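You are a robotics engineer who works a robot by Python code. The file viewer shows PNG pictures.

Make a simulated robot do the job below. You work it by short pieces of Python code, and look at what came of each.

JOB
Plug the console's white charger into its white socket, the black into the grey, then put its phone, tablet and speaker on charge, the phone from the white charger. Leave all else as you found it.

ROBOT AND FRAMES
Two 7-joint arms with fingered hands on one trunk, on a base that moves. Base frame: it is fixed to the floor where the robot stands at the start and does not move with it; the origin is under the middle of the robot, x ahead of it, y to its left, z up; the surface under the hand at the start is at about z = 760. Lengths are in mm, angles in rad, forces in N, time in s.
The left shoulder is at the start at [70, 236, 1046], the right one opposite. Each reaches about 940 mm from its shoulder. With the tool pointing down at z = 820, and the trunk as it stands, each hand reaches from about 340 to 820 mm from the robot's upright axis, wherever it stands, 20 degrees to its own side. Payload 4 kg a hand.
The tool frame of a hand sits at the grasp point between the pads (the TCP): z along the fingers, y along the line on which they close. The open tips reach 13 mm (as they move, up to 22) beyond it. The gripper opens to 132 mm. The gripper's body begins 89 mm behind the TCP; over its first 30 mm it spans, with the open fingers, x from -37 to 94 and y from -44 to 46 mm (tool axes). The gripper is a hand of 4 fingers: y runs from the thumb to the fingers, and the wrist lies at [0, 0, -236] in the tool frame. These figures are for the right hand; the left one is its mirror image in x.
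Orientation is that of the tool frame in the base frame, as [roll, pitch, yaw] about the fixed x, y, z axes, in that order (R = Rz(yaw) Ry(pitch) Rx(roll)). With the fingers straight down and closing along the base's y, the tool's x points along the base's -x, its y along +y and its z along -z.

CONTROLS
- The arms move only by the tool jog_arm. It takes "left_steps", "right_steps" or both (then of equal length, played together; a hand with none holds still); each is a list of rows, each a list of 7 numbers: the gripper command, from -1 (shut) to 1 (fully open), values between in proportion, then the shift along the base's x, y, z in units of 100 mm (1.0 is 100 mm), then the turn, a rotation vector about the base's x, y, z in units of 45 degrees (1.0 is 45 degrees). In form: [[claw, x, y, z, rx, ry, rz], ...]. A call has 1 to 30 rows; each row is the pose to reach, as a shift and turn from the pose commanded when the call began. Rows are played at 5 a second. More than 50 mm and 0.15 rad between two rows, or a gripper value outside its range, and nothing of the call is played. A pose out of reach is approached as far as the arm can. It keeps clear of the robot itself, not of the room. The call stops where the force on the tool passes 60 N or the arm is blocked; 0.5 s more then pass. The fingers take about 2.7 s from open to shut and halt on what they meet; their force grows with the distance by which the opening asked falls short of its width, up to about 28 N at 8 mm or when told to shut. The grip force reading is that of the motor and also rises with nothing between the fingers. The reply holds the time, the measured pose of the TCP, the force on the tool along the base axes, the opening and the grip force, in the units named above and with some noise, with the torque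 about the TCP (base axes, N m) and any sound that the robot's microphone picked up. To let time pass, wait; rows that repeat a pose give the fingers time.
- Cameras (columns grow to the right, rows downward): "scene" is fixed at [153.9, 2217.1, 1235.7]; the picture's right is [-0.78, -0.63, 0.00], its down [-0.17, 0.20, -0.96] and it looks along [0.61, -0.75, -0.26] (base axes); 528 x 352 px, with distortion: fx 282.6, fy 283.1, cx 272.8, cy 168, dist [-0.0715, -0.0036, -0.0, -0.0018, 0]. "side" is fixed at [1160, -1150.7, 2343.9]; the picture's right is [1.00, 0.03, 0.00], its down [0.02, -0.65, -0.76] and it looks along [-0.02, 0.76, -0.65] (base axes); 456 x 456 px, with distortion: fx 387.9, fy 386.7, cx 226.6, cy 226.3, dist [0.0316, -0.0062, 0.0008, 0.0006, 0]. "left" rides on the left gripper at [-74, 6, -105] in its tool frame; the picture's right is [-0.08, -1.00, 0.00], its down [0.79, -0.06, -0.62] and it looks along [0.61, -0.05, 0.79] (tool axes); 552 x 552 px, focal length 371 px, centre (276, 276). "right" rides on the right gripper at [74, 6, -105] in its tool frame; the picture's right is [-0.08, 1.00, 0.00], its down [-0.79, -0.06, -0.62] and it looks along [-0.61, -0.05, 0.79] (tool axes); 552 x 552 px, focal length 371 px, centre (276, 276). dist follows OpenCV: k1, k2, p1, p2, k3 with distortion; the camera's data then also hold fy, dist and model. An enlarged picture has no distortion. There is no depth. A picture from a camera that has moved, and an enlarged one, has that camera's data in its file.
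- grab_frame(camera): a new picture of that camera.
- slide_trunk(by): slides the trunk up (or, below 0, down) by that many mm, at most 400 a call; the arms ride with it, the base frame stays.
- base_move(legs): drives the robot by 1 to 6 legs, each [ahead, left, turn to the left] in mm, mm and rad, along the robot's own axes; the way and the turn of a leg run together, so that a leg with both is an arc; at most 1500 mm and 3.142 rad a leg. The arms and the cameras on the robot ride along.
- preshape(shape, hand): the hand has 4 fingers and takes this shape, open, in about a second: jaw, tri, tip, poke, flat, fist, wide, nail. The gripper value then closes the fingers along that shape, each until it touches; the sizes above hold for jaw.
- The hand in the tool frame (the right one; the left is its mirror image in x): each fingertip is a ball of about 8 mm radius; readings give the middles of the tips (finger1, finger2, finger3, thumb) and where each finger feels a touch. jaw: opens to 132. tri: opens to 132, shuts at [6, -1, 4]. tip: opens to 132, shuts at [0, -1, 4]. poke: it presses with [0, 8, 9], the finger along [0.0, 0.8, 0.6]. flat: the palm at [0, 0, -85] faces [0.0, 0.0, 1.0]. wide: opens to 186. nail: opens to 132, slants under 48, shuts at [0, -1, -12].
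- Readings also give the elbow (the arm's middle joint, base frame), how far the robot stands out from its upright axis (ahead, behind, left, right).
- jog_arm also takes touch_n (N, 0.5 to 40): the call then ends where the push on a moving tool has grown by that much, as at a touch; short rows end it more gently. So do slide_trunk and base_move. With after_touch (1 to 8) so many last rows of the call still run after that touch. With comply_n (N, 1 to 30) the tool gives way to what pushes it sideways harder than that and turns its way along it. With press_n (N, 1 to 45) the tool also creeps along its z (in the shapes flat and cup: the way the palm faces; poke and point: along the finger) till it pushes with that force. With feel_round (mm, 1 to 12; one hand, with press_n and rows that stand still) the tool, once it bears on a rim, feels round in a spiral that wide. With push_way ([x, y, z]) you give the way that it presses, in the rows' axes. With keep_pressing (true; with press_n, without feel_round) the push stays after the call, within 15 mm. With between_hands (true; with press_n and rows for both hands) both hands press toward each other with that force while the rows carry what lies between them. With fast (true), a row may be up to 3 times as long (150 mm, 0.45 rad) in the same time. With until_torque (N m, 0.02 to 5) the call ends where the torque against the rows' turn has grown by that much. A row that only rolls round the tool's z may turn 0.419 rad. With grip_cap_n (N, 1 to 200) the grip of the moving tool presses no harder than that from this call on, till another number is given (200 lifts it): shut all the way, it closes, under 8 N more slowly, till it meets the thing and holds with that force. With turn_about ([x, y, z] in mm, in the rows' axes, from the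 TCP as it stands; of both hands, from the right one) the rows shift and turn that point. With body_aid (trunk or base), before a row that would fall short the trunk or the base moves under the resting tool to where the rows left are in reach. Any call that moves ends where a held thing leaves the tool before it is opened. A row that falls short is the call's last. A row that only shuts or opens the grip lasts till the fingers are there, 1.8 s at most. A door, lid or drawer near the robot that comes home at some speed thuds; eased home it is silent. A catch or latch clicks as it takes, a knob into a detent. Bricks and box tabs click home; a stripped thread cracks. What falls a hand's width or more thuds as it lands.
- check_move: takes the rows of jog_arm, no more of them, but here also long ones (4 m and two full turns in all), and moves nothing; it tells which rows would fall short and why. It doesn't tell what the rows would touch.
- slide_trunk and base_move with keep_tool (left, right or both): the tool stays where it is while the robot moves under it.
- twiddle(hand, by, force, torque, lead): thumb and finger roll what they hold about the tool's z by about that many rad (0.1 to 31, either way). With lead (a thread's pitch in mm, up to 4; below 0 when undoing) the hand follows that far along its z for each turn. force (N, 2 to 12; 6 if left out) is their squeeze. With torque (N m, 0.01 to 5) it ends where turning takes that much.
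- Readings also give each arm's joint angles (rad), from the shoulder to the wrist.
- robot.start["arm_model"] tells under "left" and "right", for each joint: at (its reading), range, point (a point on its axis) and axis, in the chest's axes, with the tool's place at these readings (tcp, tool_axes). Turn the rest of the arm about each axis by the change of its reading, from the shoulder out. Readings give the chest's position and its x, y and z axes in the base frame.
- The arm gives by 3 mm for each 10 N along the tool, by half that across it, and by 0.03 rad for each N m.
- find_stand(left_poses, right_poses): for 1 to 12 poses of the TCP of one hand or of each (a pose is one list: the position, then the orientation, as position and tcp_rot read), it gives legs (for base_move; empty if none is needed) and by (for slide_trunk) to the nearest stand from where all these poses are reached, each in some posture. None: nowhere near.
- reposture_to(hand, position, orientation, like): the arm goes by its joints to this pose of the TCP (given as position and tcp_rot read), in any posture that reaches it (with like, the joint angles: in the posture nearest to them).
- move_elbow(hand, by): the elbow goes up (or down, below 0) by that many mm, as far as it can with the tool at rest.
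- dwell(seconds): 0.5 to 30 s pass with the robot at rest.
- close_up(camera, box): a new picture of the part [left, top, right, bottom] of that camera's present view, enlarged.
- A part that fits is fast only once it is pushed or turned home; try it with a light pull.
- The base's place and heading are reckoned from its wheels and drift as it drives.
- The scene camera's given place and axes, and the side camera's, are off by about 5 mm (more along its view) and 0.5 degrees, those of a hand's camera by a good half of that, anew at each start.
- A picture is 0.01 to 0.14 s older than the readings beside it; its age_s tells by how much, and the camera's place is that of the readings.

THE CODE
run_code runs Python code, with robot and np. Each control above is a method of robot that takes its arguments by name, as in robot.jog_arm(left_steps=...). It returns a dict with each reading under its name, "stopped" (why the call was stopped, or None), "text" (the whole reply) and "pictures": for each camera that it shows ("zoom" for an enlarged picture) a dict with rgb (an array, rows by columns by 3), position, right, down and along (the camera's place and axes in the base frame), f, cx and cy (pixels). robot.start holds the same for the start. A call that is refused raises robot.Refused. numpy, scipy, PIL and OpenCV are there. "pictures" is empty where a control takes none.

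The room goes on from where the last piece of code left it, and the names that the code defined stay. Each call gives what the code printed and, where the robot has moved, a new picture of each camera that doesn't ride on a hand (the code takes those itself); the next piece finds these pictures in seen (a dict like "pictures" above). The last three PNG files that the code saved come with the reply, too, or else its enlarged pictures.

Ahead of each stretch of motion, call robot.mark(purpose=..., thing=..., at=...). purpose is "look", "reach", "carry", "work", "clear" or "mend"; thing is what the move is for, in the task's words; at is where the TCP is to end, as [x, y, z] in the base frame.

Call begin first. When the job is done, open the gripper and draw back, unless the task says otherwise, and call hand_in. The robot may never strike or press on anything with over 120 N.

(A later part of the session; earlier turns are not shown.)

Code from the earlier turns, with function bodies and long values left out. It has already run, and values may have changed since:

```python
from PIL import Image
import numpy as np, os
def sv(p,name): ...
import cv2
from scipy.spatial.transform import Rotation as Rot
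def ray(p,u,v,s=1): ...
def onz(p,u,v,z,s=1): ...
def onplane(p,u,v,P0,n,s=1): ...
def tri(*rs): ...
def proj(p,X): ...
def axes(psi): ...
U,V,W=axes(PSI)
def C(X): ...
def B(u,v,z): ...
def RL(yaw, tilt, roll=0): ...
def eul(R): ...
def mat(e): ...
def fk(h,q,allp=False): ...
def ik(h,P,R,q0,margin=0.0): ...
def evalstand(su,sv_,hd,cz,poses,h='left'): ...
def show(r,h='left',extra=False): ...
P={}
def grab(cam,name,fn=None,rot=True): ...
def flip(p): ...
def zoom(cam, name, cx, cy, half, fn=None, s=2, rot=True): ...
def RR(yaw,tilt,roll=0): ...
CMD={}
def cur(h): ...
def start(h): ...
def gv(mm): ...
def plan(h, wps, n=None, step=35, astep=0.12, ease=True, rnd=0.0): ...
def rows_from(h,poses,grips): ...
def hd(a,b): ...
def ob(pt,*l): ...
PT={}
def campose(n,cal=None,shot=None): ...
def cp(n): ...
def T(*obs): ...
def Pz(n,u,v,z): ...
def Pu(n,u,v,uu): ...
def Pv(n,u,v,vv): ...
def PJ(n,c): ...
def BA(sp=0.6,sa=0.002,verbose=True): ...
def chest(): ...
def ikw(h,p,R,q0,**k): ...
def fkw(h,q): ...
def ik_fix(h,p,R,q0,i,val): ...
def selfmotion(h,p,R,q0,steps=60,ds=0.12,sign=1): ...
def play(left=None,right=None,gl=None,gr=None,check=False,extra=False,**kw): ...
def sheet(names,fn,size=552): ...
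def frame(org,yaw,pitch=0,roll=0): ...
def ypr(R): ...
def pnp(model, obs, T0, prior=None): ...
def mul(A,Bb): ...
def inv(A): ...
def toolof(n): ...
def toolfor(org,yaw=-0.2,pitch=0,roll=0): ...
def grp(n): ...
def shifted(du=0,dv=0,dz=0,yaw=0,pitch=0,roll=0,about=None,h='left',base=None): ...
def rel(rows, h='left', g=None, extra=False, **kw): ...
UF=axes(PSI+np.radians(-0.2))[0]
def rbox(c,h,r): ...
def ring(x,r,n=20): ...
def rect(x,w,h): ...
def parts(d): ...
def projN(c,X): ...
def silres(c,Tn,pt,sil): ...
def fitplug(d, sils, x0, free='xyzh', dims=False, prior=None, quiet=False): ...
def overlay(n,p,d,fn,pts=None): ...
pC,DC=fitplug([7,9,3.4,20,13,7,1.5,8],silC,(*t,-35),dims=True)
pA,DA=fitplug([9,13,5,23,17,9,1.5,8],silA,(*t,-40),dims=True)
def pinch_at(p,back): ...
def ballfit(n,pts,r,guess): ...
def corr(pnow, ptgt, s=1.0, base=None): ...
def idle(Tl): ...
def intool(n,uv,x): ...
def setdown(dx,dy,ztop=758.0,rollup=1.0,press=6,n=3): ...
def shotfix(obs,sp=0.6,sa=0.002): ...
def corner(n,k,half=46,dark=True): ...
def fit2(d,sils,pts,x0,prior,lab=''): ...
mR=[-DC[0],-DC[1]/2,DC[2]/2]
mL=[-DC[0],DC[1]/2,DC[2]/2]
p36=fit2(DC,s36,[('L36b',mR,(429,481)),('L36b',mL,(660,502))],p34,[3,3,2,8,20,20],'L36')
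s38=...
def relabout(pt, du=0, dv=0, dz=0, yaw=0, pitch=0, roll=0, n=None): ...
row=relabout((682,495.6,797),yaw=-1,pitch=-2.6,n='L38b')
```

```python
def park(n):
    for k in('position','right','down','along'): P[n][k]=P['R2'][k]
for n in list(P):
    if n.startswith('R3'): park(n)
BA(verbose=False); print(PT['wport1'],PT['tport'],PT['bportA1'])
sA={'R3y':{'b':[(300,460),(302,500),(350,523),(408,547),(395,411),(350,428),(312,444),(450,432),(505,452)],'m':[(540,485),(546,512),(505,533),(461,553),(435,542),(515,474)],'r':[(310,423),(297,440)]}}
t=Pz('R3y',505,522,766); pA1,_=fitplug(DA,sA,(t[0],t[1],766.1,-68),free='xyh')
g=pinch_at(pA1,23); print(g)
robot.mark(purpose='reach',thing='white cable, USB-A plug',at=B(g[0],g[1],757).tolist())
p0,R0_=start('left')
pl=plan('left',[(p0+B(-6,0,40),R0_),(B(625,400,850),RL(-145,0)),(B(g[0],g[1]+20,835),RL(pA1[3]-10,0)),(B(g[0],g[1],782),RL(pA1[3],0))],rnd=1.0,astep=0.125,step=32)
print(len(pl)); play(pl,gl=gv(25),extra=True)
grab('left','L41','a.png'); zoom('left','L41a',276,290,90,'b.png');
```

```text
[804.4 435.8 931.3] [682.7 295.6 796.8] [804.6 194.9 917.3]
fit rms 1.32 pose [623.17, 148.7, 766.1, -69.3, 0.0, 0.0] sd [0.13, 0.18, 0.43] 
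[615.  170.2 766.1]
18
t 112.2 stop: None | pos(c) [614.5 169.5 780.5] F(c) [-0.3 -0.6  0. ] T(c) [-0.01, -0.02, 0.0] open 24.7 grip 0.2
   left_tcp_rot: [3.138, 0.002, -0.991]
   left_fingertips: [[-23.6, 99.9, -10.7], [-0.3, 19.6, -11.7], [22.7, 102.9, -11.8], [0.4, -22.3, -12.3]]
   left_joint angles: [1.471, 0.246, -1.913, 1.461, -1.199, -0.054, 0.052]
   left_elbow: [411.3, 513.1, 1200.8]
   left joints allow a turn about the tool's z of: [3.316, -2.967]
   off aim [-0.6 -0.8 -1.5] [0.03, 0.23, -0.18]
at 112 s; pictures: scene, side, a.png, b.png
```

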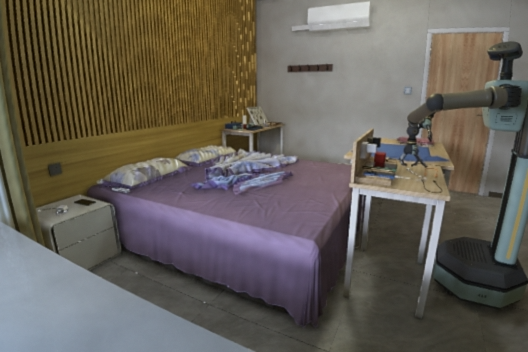

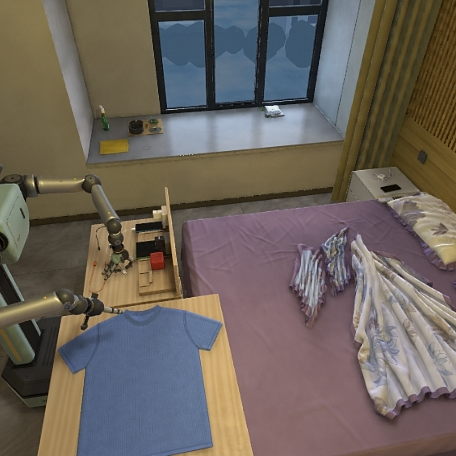

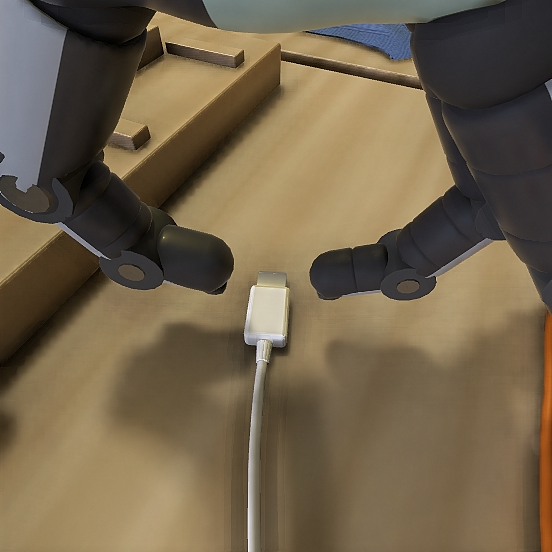

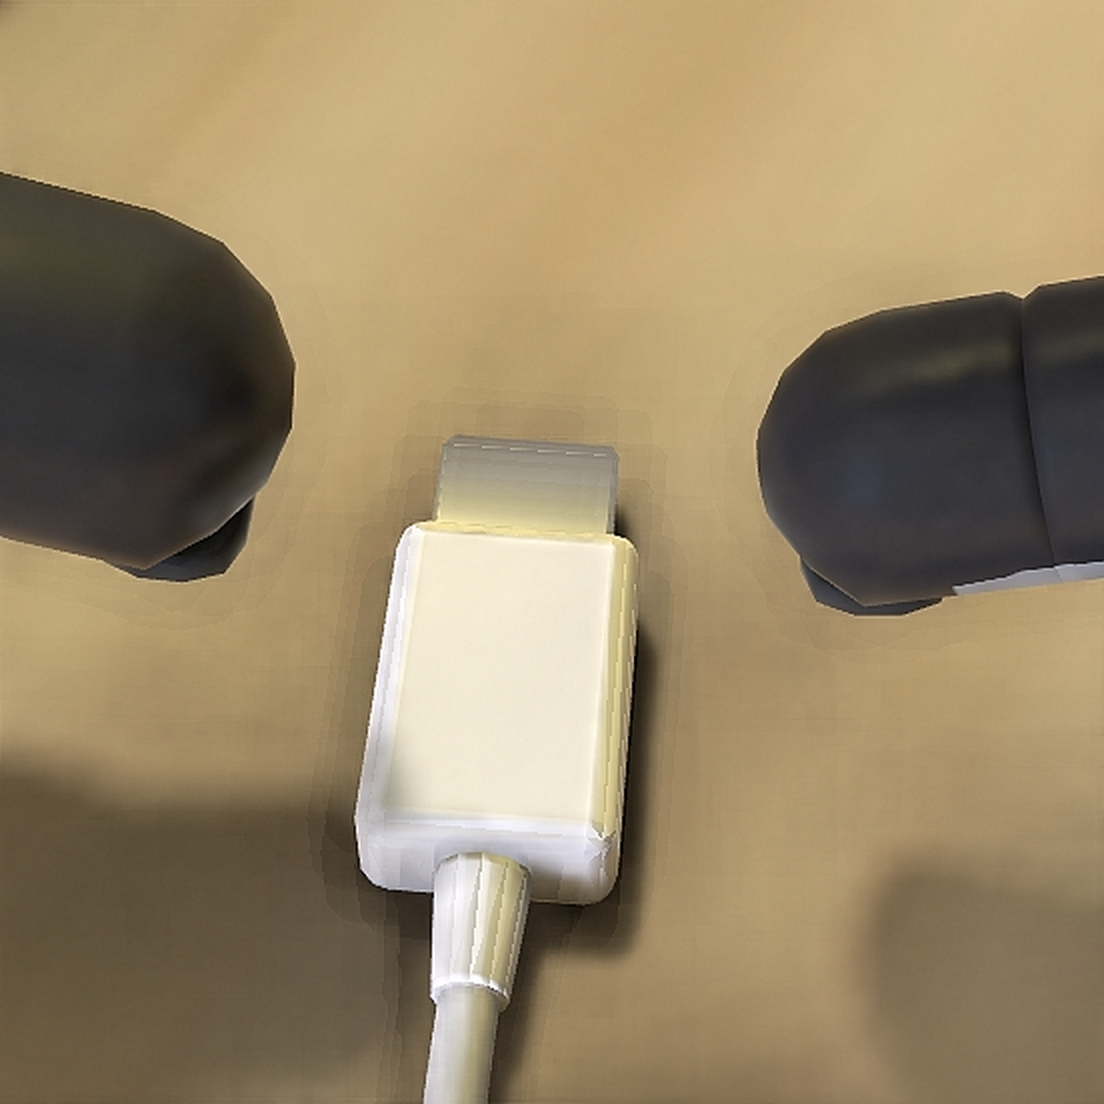

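```python
s41={'L41a':{'b':[(400,537),(378,680),(355,825),(361,868),(380,888),(590,904),(611,890),(620,850),(630,690),(637,552),(620,536),(420,522)],'m':[(454,435),(530,440),(612,447),(441,450),(436,510),(619,460),(615,525)],'r':[(435,880),(431,995),(531,885),(510,1000)]}}
p41,_=fitplug(DA,s41,pA1,free='xyzh')
Tt=toolof('L41a'); q=Tt[1].T@(B(*pinch_at(p41,23))-Tt[0]); print('pinch pt in tool',q,'yaw diff',p41[3]-ypr(Tt[1])[0])
r=setdown(q[0]-0.3,q[1]+0.8,rollup=1.3)
if r['left_force'][2]>3:
    r=rel([(0,0,0)]*2,g=-1,press_n=6,grip_cap_n=28,extra=True)
grab('left','L42'); zoom('left','L42a',276,262,90,'a.png');
```

```text
fit rms 1.49 pose [624.03, 149.66, 766.58, -70.1, 0.0, 0.0] sd [0.1, 0.2, 0.31, 0.12] 
pinch pt in tool [-2.1 -0.7 15. ] yaw diff -0.5093867855861731
t 113.3 stop: None | pos(c) [613.8 170.7 758.2] F(c) [-0.1  0.9  0.1] T(c) [-0.02, 0.01, -0.02] open 24.7 grip 0.0
   left joints allow a turn about the tool's z of: [3.316, -3.142]
   off aim [-0.4 -1.7 -1.3] [0.14, 0.11, -0.24]
t 114.4 stop: None | pos(c) [615.2 170.6 757.1] F(c) [1.1 0.1 6.9] T(c) [-0.0, 0.07, -0.01] open 24.8 grip 0.1
   left_tcp_rot: [3.118, 0.003, -0.992]
   left_mean force: [0.79, 0.13, 3.36]
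   left_fingertips: [[-23.1, 101.8, -10.1], [-0.3, 19.6, -11.7], [22.7, 102.9, -11.8], [0.4, -22.3, -12.3]]
   left_touch: [-, [0.6, 15.4, -2.8], -, [0.8, -21.8, -4.0]]
   left_joint angles: [1.428, 0.236, -1.93, 1.4, -1.161, -0.051, 0.005]
   left_elbow: [412.6, 512.8, 1189.9]
   right_mean force: [0.39, -0.05, 0.3]
   left joints allow a turn about the tool's z of: [3.316, -3.142]
t 115.3 stop: None | pos(c) [615.2 170.8 757.2] F(c) [0.9 1.1 5.3] T(c) [-0.0, -0.01, 0.03] open 13.6 grip 24.3
   left_tcp_rot: [3.119, 0.002, -0.991]
   left_mean force: [0.88, 0.51, 5.75]
   left_fingertips: [[-22.7, 101.4, -10.8], [-0.1, 13.3, -10.4], [22.7, 102.9, -11.8], [-0.1, -16.4, -13.0]]
   left_touch: [-, [0.6, 8.8, -7.5], -, [-0.6, -14.3, -6.3]]
   left_joint angles: [1.428, 0.236, -1.93, 1.4, -1.161, -0.052, 0.007]
   left_elbow: [412.6, 512.8, 1189.9]
   right_mean force: [0.21, 0.13, 0.26]
   left joints allow a turn about the tool's z of: [3.316, -3.142]
at 115 s; pictures: scene, side, a.png
```

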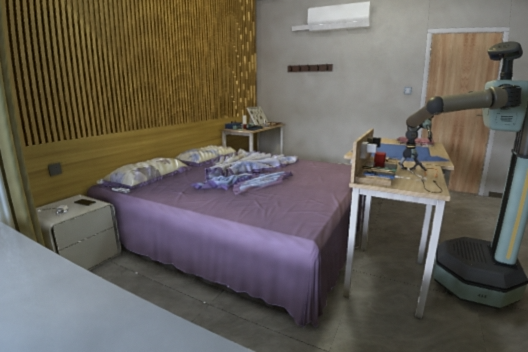

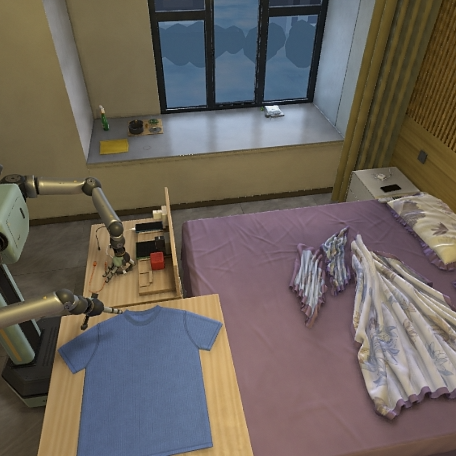

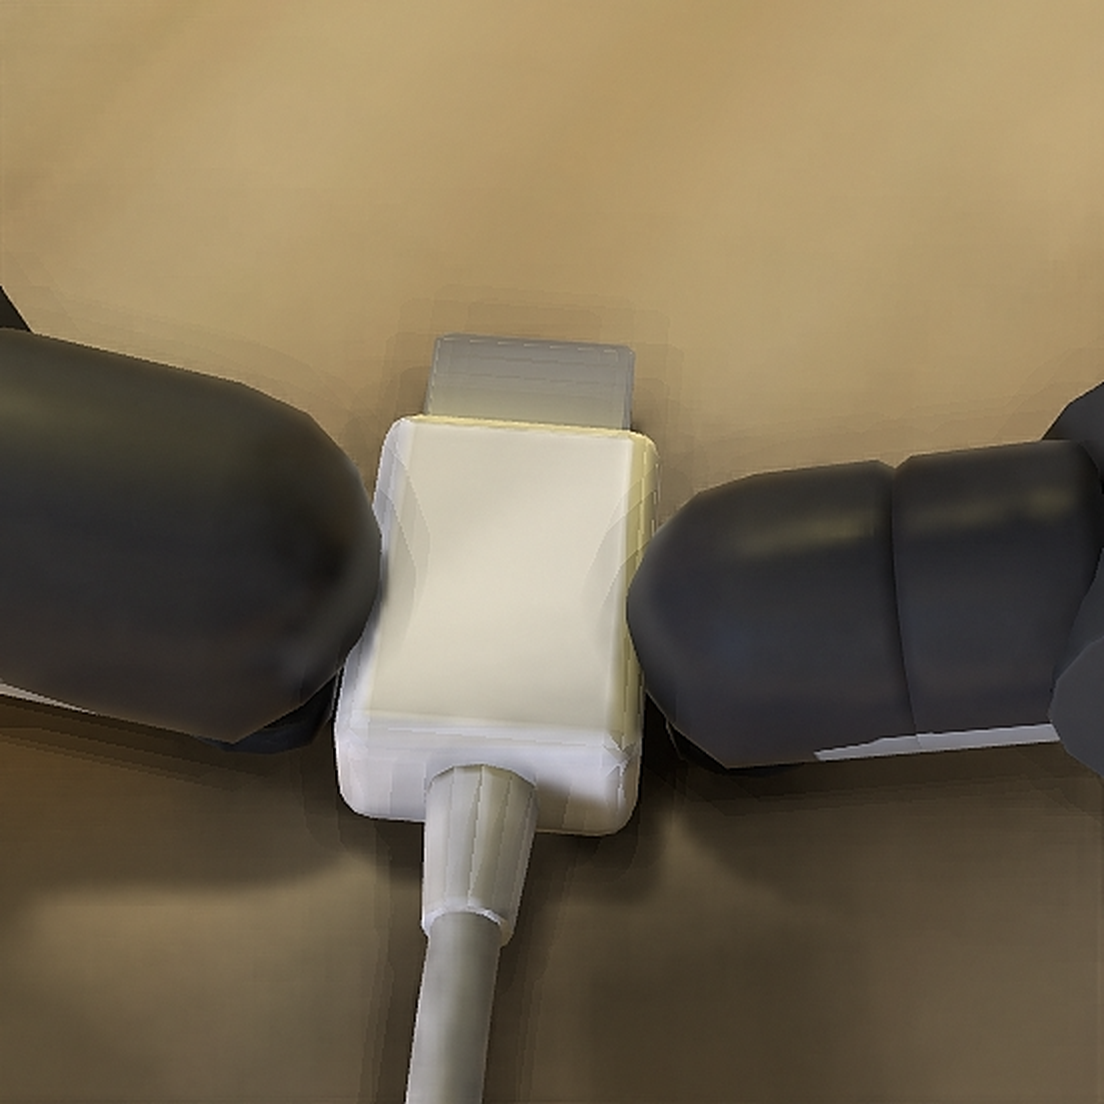

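```python
s42={'L42a':{'b':[(387,435),(375,500),(335,730),(339,785),(358,814),(610,834),(632,820),(641,770),(658,455),(640,431),(410,416)],'m':[(447,334),(530,339),(628,346),(435,345),(427,405),(635,360),(631,420)],'r':[(426,795),(422,920),(537,795),(514,928)]}}
p42,_=fitplug(DA,s42,p41,free='xyzhpr',prior=[5,5,0.7,5,2,3])
INH=mul(inv(toolof('L42a')),frame(p42[:3],*p42[3:])); print(INH[0],Rot.from_matrix(INH[1]).as_euler('xyz',degrees=True))
def carry(wps,lift=(5,13),press_off=2.5,**kw):
    p0,R0_=cur('left'); CMD.pop('left',None)
    pl=[(p0+W*d,R0_) for d in lift]; CMD['left']=pl[-1]
    pl+=plan('left',[(p+W*press_off,R) for p,R in wps],**kw); CMD['left']=(p0,R0_); return pl
tg=toolfor((792,435.8,930.5),-0.2)
robot.mark(purpose='carry',thing='white cable, USB-A plug to the white charger',at=tg[0].tolist())
pl=carry([toolfor((630,175,830),-62),toolfor((690,340,915),-20),toolfor((760,430,931),-2),tg],rnd=1.1,step=32)
print(len(pl)); play(pl,extra=True)
grab('left','L43','a.png'); zoom('left','L43a',276,240,90,'b.png'); zoom('right','R3z',228,200,46,'c.png'); park('R3z')
```

```text
fit rms 1.27 pose [623.64, 152.53, 766.33, -69.7, -1.33, -0.62] sd [0.12, 0.25, 0.24, 0.11, 0.52, 0.73] 
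[21.8 -0.2 -9.8] [-179.3   -1.1    0.2]
16
t 119.0 stop: None | pos(c) [768.9 435.6 920.1] F(c) [ 0.2  0.1 -1.2] T(c) [-0.01, 0.02, -0.01] open 8.8 grip 27.8
   left_tcp_rot: [3.13, -0.022, 0.221]
   left_fingertips: [[-23.0, 78.4, 4.6], [0.0, 11.8, -10.6], [23.1, 77.7, 4.9], [-0.1, -15.9, -12.6]]
   left_touch: [-, [-0.1, 7.0, -7.5], -, [-0.2, -9.0, -9.2]]
   left_joint angles: [1.737, 0.553, -2.016, 1.035, -1.302, 0.302, 0.541]
   left_elbow: [361.4, 611.8, 1285.0]
   left joints allow a turn about the tool's z of: [3.84, -2.443]
   off aim [-1.5  0.2 -2.6] [-0.01, -0.13, -0.06]
at 119 s; pictures: scene, side, a.png, b.png, c.png
```

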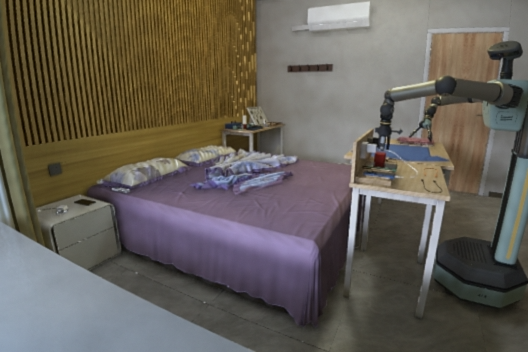

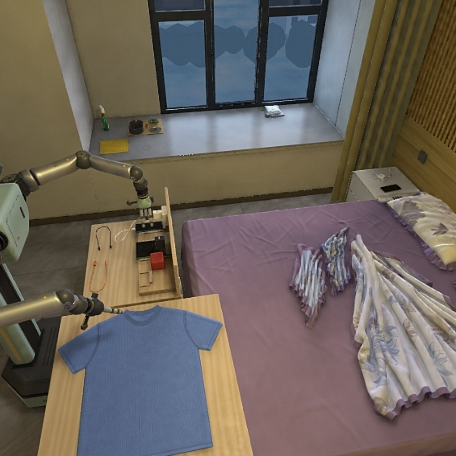

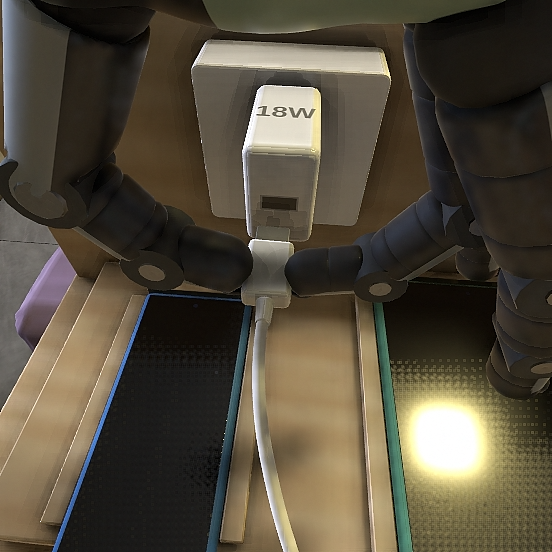

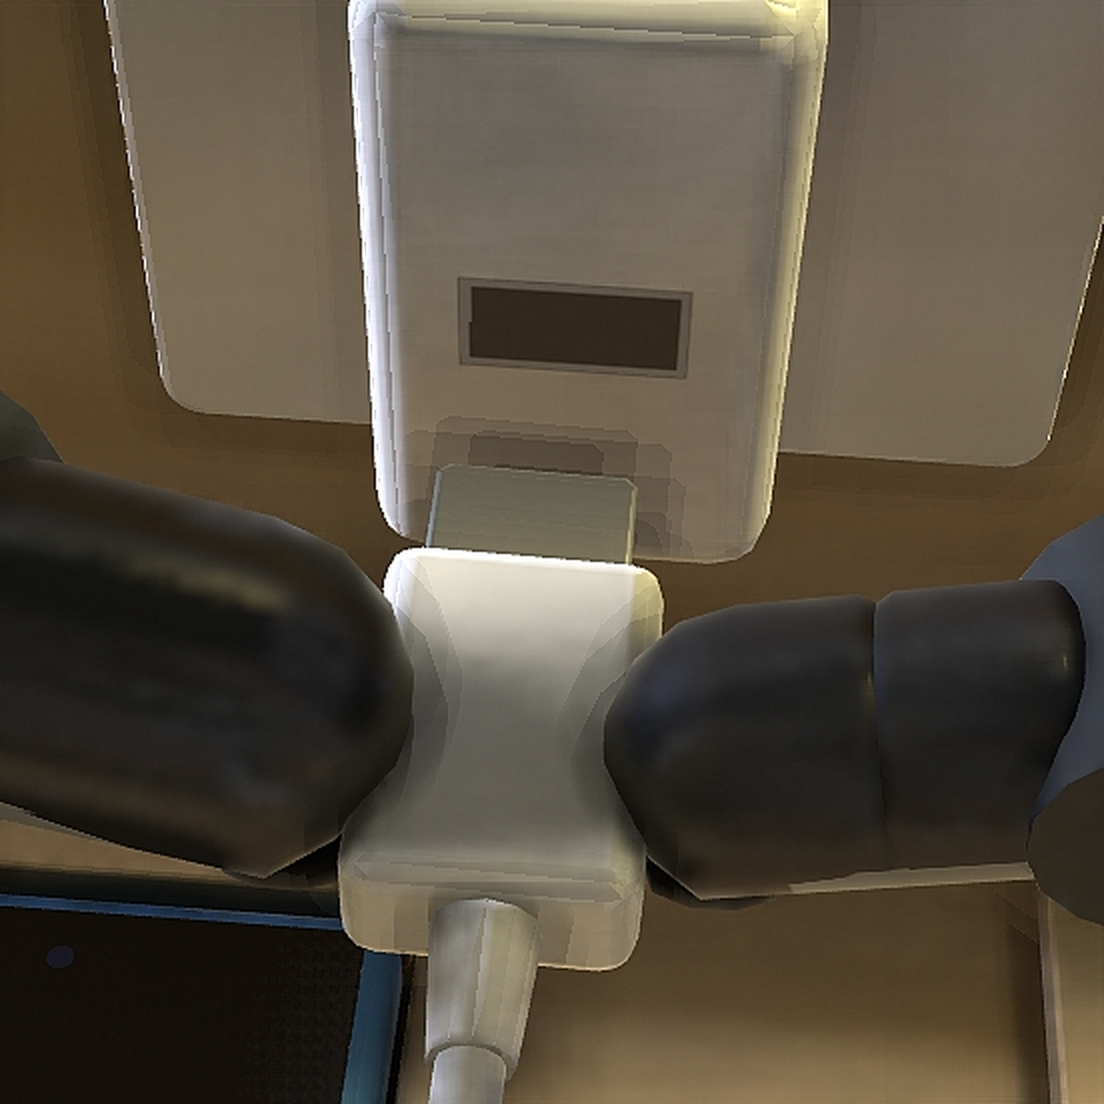

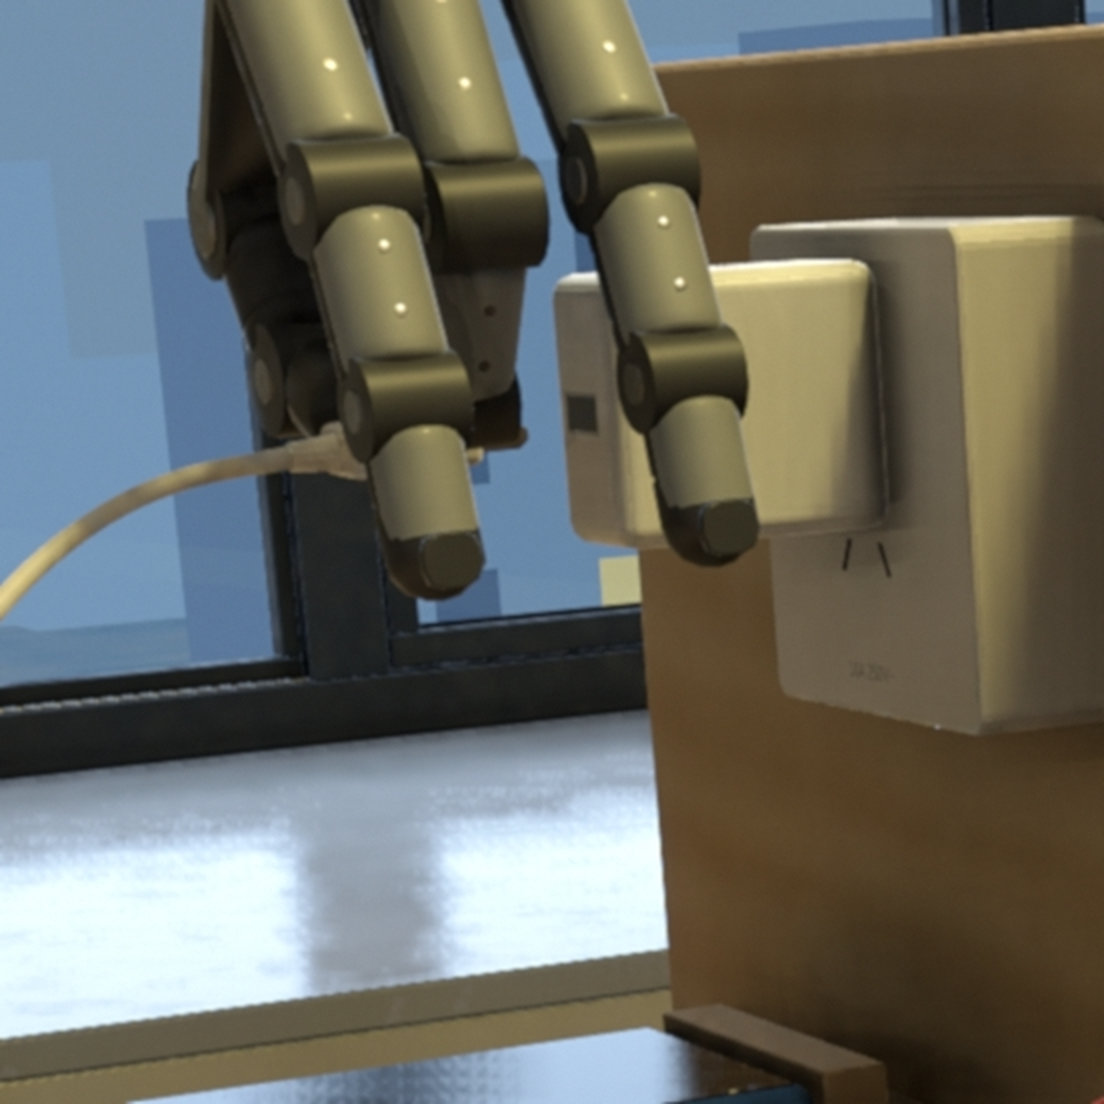

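```python
import inspect
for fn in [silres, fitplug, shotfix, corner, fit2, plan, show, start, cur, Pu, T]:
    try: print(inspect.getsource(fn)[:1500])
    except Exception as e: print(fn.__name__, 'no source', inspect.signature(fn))
print(p42, pA1)
print([k for k in P if k.startswith('L4') or k.startswith('R3')])
Image.fromarray(P['L43a']['rgb']).save('a.png'); Image.fromarray(P['R3z']['rgb']).save('b.png'); Image.fromarray(P['L43']['rgb']).save('c.png')
```

```text
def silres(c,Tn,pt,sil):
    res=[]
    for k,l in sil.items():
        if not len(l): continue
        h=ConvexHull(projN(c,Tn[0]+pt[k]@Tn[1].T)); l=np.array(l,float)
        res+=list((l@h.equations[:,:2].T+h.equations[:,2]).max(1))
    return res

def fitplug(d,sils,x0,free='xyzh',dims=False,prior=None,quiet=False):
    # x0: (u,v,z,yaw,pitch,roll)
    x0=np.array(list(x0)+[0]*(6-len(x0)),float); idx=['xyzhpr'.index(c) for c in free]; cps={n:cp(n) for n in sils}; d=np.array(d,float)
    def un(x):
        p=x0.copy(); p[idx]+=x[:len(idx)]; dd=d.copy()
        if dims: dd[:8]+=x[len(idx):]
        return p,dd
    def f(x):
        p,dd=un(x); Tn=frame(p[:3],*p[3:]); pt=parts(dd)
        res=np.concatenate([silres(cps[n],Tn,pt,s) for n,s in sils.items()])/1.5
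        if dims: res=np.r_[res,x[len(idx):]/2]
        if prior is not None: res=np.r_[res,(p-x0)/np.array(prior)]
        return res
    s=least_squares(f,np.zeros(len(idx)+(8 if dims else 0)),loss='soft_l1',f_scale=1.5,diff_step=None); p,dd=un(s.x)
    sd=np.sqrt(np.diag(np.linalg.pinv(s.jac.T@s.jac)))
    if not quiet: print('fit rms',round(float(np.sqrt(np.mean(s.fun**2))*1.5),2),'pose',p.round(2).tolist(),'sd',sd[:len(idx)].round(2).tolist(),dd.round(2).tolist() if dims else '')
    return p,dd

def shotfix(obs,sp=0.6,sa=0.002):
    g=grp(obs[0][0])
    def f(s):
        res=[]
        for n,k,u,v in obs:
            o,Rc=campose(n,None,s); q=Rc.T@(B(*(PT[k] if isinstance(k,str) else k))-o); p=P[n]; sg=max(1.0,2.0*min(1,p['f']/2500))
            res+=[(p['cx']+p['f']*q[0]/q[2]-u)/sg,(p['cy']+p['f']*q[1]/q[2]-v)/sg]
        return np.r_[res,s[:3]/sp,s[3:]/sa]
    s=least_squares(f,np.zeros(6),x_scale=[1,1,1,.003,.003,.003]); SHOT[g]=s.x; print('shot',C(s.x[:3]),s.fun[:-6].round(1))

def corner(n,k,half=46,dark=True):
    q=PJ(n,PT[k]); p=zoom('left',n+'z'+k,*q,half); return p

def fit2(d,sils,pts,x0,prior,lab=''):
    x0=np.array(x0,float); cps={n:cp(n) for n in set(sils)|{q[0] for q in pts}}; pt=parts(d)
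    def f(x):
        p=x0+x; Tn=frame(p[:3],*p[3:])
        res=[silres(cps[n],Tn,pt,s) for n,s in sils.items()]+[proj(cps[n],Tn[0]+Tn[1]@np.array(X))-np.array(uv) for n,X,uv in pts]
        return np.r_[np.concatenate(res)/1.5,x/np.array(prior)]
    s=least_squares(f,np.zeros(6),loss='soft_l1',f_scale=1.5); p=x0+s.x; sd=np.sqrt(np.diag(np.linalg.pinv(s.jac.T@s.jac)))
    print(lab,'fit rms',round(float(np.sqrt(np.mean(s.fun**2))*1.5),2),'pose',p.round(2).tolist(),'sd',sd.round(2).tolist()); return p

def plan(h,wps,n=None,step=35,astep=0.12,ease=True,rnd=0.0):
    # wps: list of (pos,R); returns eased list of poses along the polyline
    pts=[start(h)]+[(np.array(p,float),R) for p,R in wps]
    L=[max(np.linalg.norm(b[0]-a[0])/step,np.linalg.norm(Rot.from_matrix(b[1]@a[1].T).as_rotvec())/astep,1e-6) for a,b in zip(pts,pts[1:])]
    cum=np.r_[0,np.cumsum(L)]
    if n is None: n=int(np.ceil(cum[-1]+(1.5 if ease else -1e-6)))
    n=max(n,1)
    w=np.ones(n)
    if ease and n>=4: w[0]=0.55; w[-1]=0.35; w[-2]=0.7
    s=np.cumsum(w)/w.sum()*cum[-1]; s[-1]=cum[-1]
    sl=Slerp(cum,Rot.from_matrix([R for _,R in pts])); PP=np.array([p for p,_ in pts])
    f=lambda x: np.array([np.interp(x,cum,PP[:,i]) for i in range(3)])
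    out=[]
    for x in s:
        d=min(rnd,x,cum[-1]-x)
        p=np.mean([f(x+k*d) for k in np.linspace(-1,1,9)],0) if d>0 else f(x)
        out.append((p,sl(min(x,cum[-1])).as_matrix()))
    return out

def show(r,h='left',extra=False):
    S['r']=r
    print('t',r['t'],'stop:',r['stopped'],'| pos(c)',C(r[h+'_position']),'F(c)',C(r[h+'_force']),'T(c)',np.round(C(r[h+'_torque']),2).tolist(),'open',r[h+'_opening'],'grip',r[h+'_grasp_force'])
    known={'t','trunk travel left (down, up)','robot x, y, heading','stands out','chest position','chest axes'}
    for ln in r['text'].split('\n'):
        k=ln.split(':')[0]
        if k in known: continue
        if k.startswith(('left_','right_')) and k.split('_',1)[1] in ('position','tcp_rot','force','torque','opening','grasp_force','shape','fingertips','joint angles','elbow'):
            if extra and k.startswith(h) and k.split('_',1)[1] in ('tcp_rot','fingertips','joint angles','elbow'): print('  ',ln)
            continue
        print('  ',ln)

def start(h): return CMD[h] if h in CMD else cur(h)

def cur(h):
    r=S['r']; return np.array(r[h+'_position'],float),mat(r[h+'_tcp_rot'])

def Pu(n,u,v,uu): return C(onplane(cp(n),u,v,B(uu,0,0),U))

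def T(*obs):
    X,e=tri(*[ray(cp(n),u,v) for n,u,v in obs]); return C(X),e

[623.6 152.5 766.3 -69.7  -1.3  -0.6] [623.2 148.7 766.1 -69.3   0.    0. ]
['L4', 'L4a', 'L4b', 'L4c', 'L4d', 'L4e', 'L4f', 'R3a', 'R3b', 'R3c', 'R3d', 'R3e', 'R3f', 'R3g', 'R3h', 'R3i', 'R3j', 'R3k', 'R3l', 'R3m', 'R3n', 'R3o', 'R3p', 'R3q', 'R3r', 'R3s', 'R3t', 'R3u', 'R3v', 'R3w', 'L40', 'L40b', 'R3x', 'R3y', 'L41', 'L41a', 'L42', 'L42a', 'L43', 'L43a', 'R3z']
at 119 s; pictures: a.png, b.png, c.png
```

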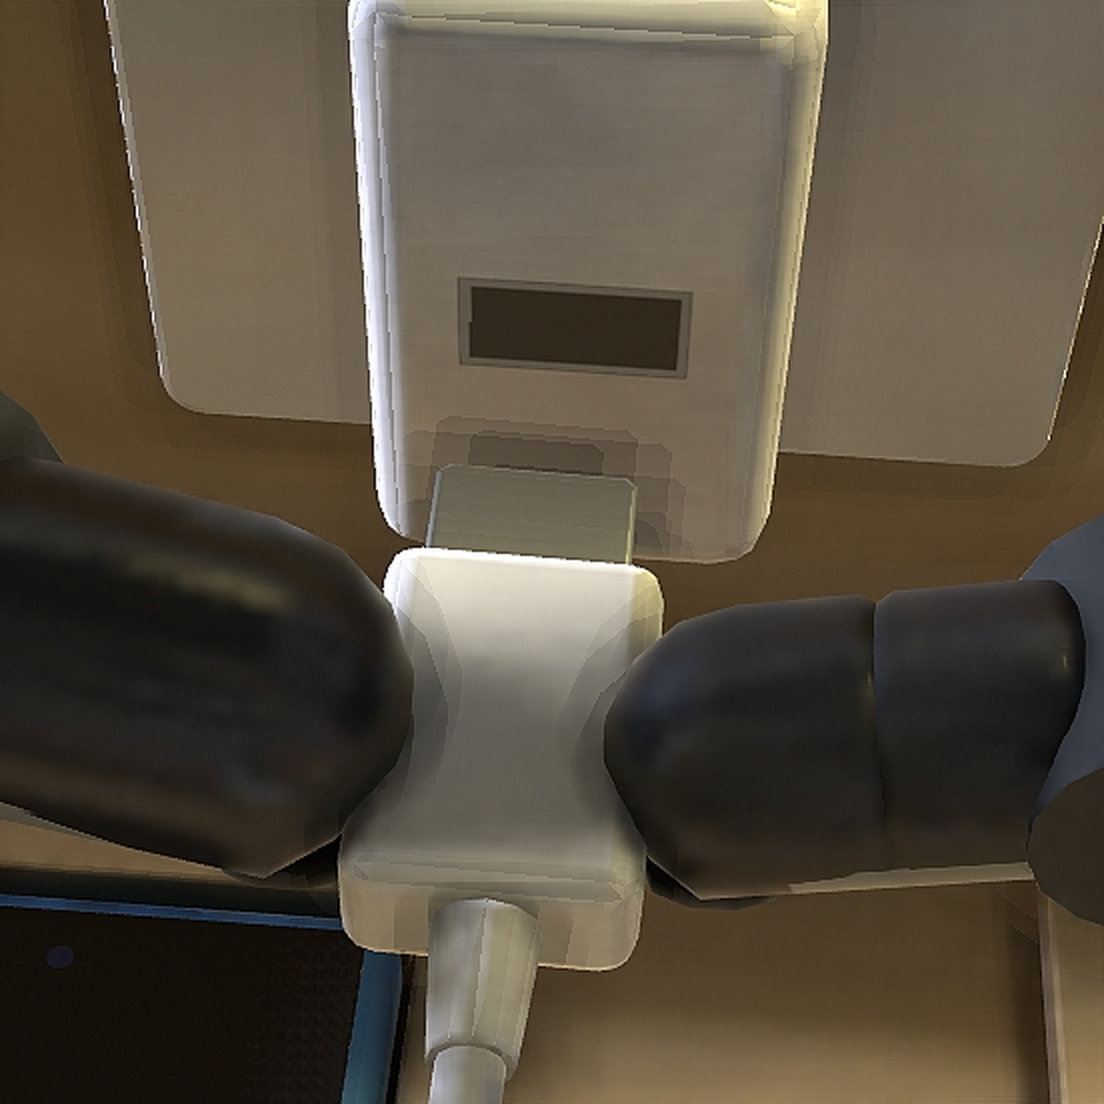

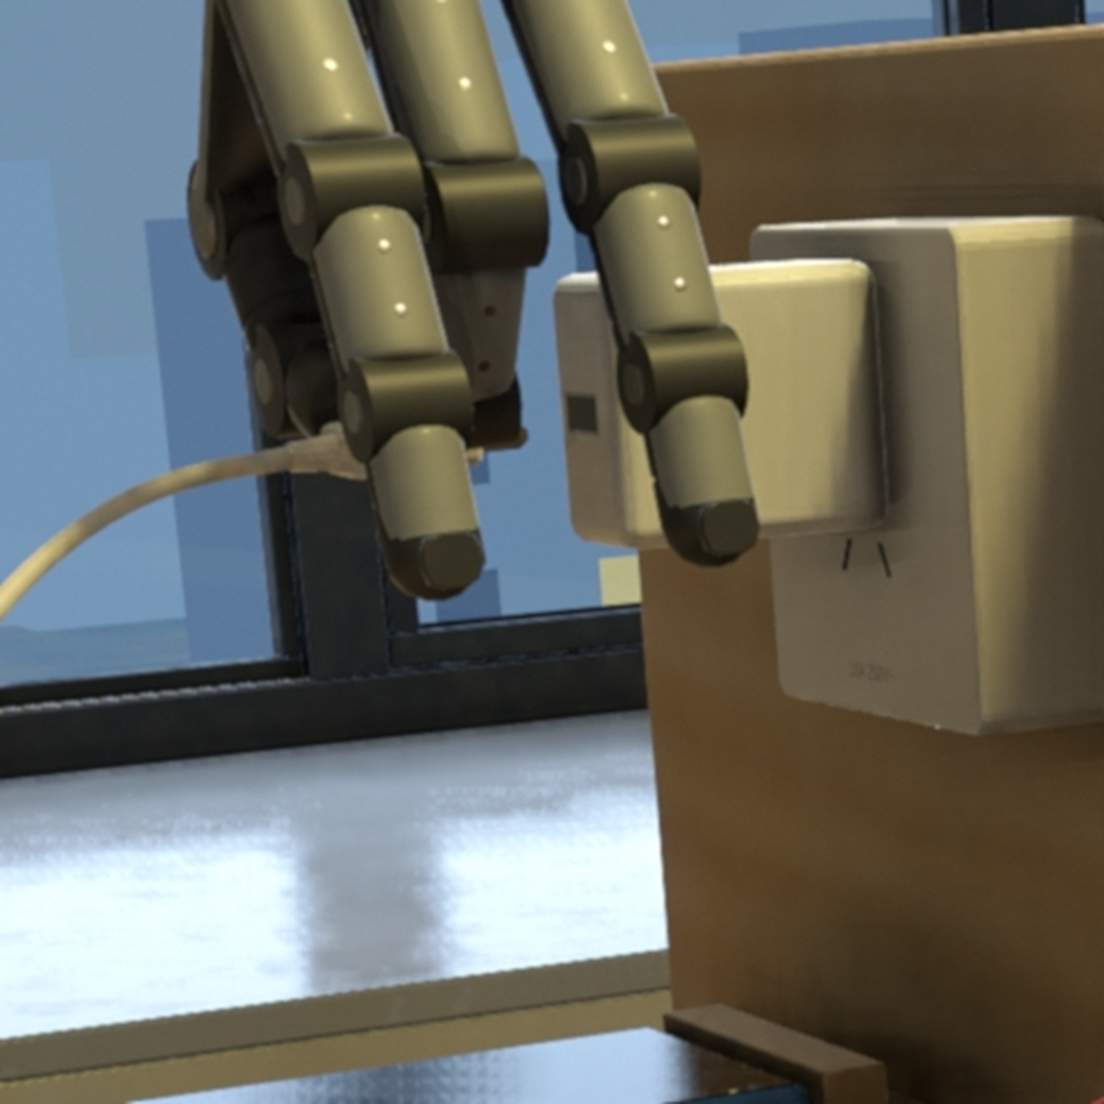

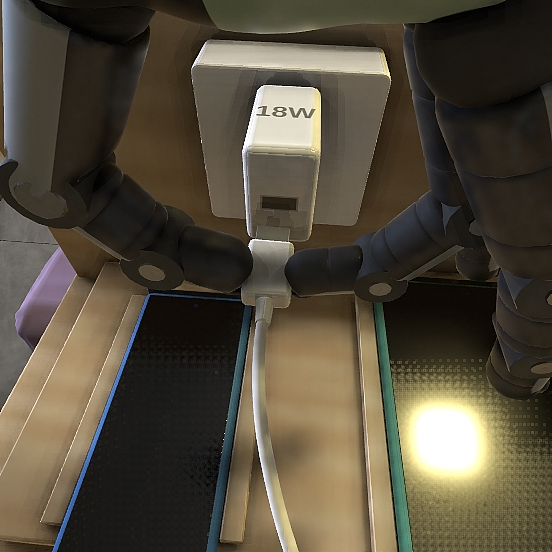

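```python
s43={'L43a':{'b':[(400,551),(386,580),(339,860),(343,925),(365,949),(615,970),(637,950),(645,880),(663,600),(650,569)],'m':[(447,464),(540,470),(628,478),(436,475),(427,540),(637,490),(632,558)],'r':[(429,930),(425,1055),(540,930),(517,1065)]}}
T43=mul(toolof('L43a'),INH); print(C(T43[0]), ypr(T43[1]) if True else '')
p43,_=fitplug(DA,s43,list(C(T43[0]))+[0,0,0],free='xyzhpr',prior=[2,2,2,3,3,3])
print('port tri',T(('L43a',574,327),('R3z',581,413)))
for uu in (804,805,806):
    cs=[Pu('L43a',*x,uu) for x in [(457,277),(693,292),(687,379),(459,364)]]
    print(uu,cs,np.mean(cs,0).round(2))
print('tip R',PJ('R3z',p43[:3]), 'tri tip',T(('L43a',537,474),('R3z',521,434)))
overlay('L43a',p43,DA,'a.png'); overlay('R3z',p43,DA,'b.png')
```

```text
[790.9 436.3 929.9] [np.float64(-0.31), np.float64(-0.01), np.float64(-0.03)]
fit rms 1.06 pose [791.0, 436.31, 930.19, -0.11, 0.64, 1.76] sd [0.25, 0.05, 0.22, 0.1, 0.49, 0.71] 
port tri (array([804.2, 435.1, 931.6]), [0.2, 0.2])
804 [array([804. , 442.5, 935.3]), array([804. , 427.8, 935.3]), array([804. , 427.7, 928.3]), array([804. , 442.4, 928.3])] [804.  435.1 931.8]
805 [array([805. , 442.6, 934.5]), array([805. , 427.7, 934.5]), array([805. , 427.7, 927.4]), array([805. , 442.6, 927.5])] [805.  435.1 931. ]
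806 [array([806. , 442.7, 933.7]), array([806. , 427.7, 933.7]), array([806. , 427.7, 926.5]), array([806. , 442.7, 926.6])] [806.  435.2 930.1]
tip R [508.5 425.8] tri tip (array([793.4, 436.6, 928.8]), [0.2, 0.2])
at 119 s; pictures: a.png, b.png
```

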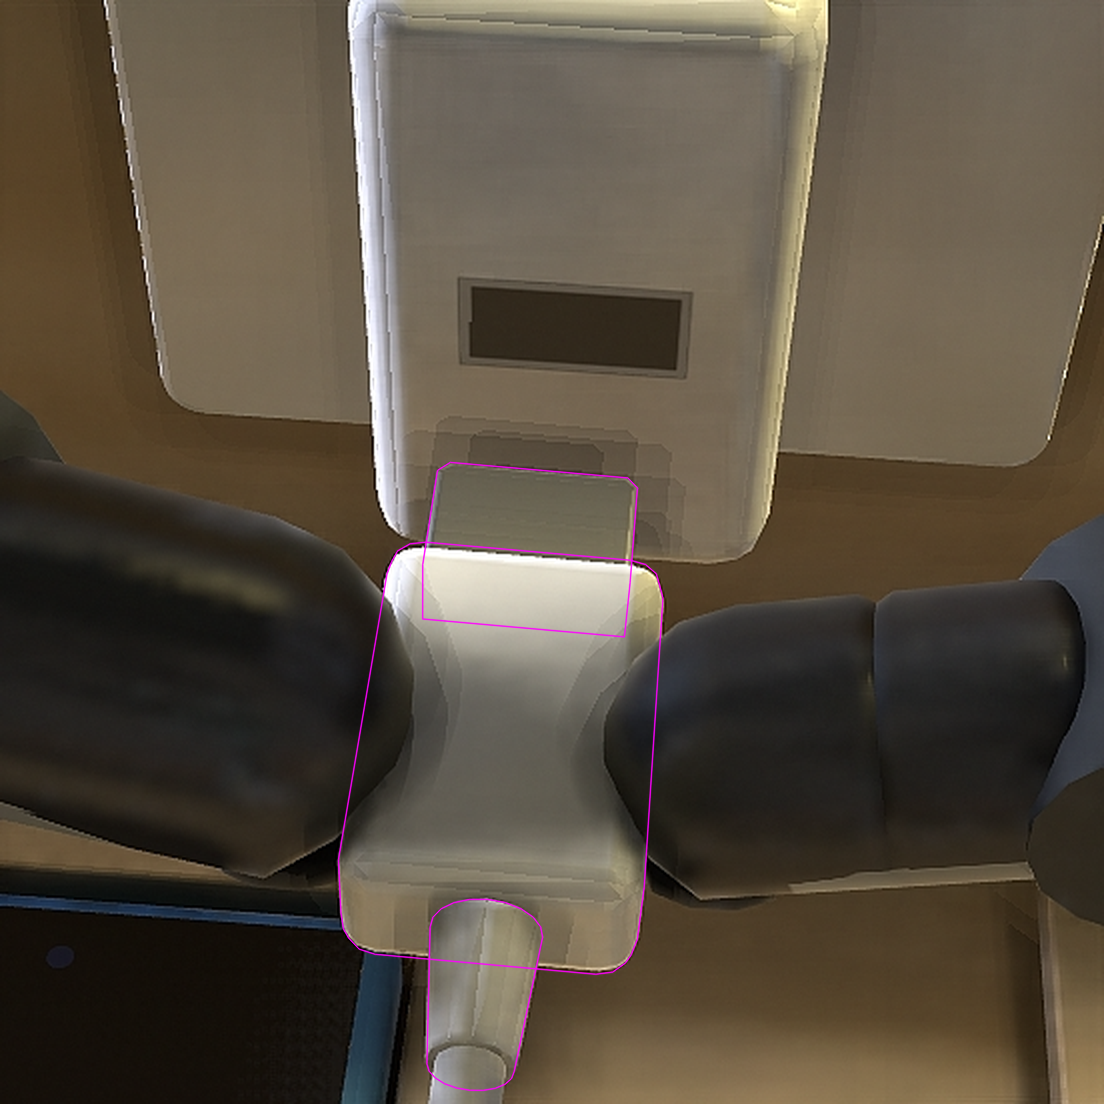

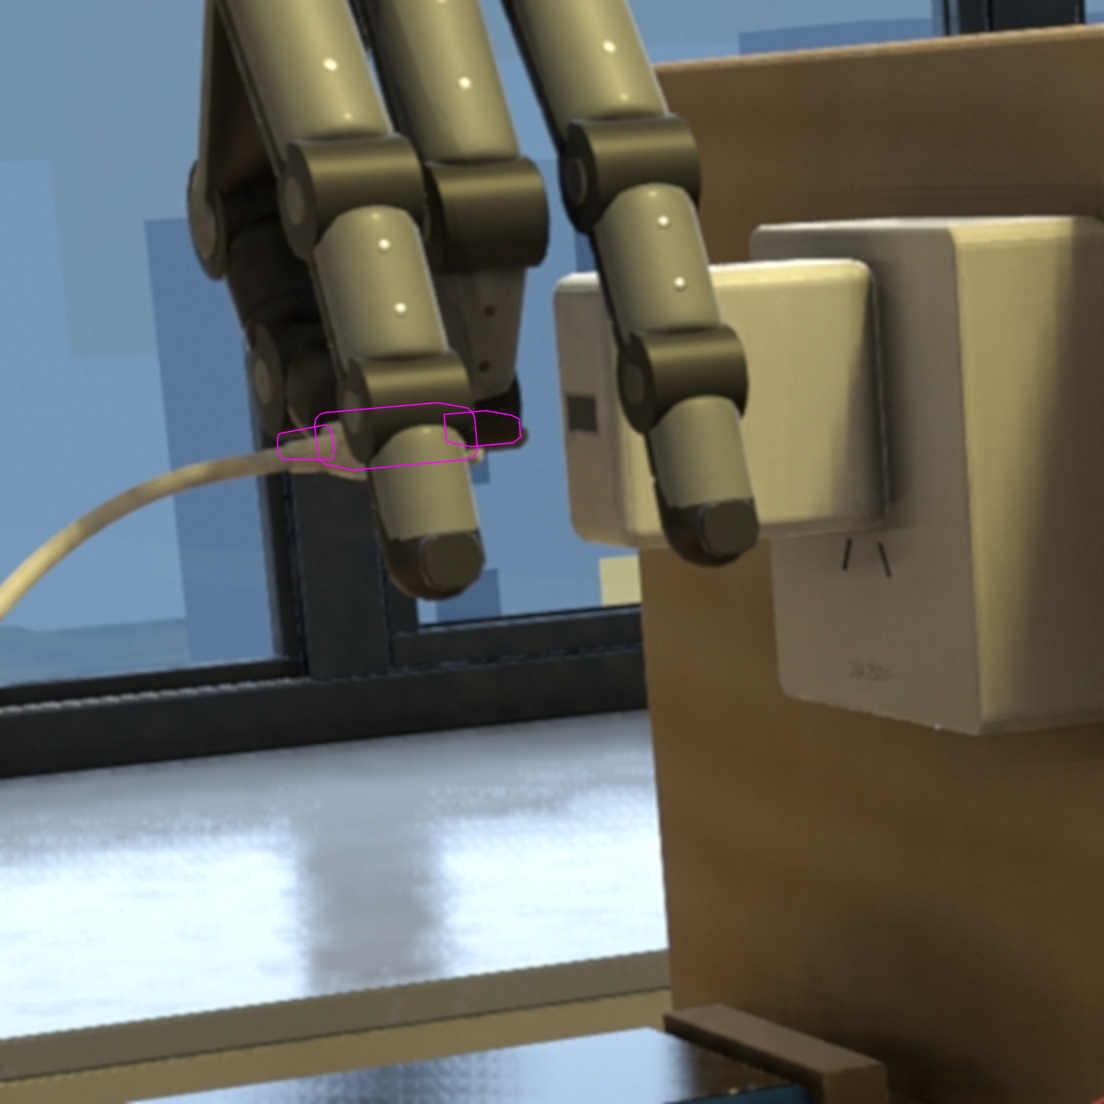

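```python
def crop(n,x0,y0,w,fn,gam=1.0,out=1100):
    im=P[n]['rgb']; a=(255*(im/255.)**gam).astype(np.uint8)
    c=Image.fromarray(a).crop((x0,y0,x0+w,y0+w)).resize((out,out),Image.BICUBIC); a=np.ascontiguousarray(np.asarray(c)).copy(); s=out/w
    st=20 if w<=300 else 50
    for x in range(int(np.ceil(x0/st))*st,x0+w,st):
        cv2.line(a,(int((x-x0)*s),0),(int((x-x0)*s),14),(255,255,0),1); cv2.putText(a,str(x),(int((x-x0)*s)+2,26),0,0.45,(255,255,0),1)
    for y in range(int(np.ceil(y0/st))*st,y0+w,st):
        cv2.line(a,(0,int((y-y0)*s)),(14,int((y-y0)*s)),(255,255,0),1); cv2.putText(a,str(y),(16,int((y-y0)*s)+4),0,0.45,(255,255,0),1)
    Image.fromarray(a).save(fn)
crop('R3z',260,260,366,'a.png',0.6,1098)
```

```text
at 119 s; pictures: a.png
```

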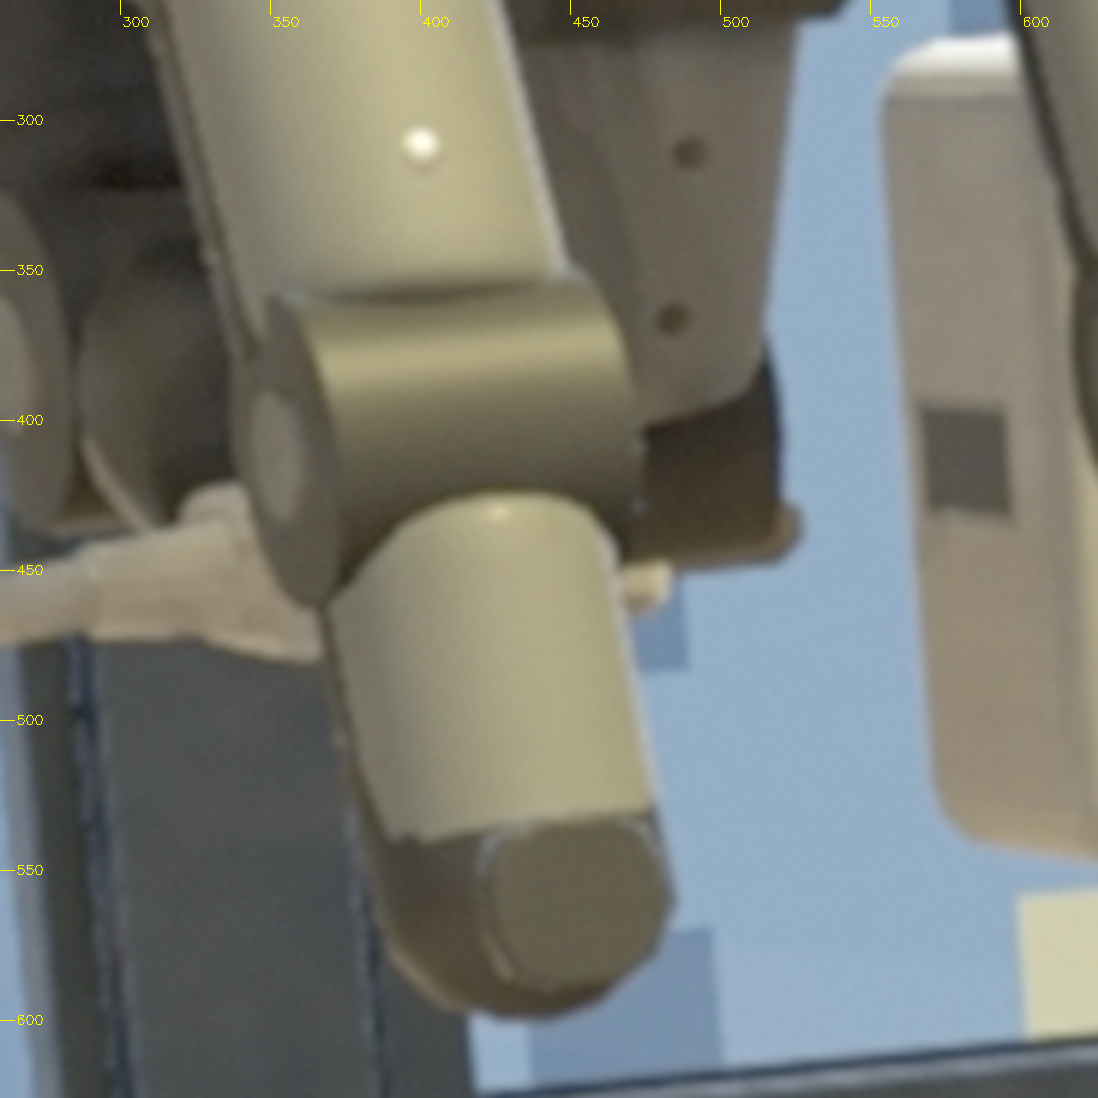

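```python
s43['R3z']={'m':[(527.3,435),(520,447.7),(490,450.7)],'b':[(483.3,455),(338,421),(320.5,431),(363.3,480.7),(340,478)],'r':[(290,441.5),(292,473),(320,435)]}
p43,DA2=fitplug(DA,s43,p43,free='xyzhpr',dims=True,prior=[3,3,3,3,3,3])
print('port tri',T(('L43a',574,327),('R3z',582,413)))
overlay('L43a',p43,DA2,'a.png'); overlay('R3z',p43,DA2,'b.png')
print(mul(inv(toolof('L43a')),frame(p43[:3],*p43[3:]))[0])
```

```text
fit rms 0.97 pose [792.19, 436.37, 929.24, -0.17, 1.9, 1.75] sd [0.26, 0.05, 0.16, 0.11, 0.38, 0.67] [8.49, 12.0, 4.38, 24.13, 15.96, 9.0, 2.06, 10.02]
port tri (array([804.3, 435.1, 931.5]), [0.1, 0.1])
[23.1 -0.3 -9.1]
at 119 s; pictures: a.png, b.png
```

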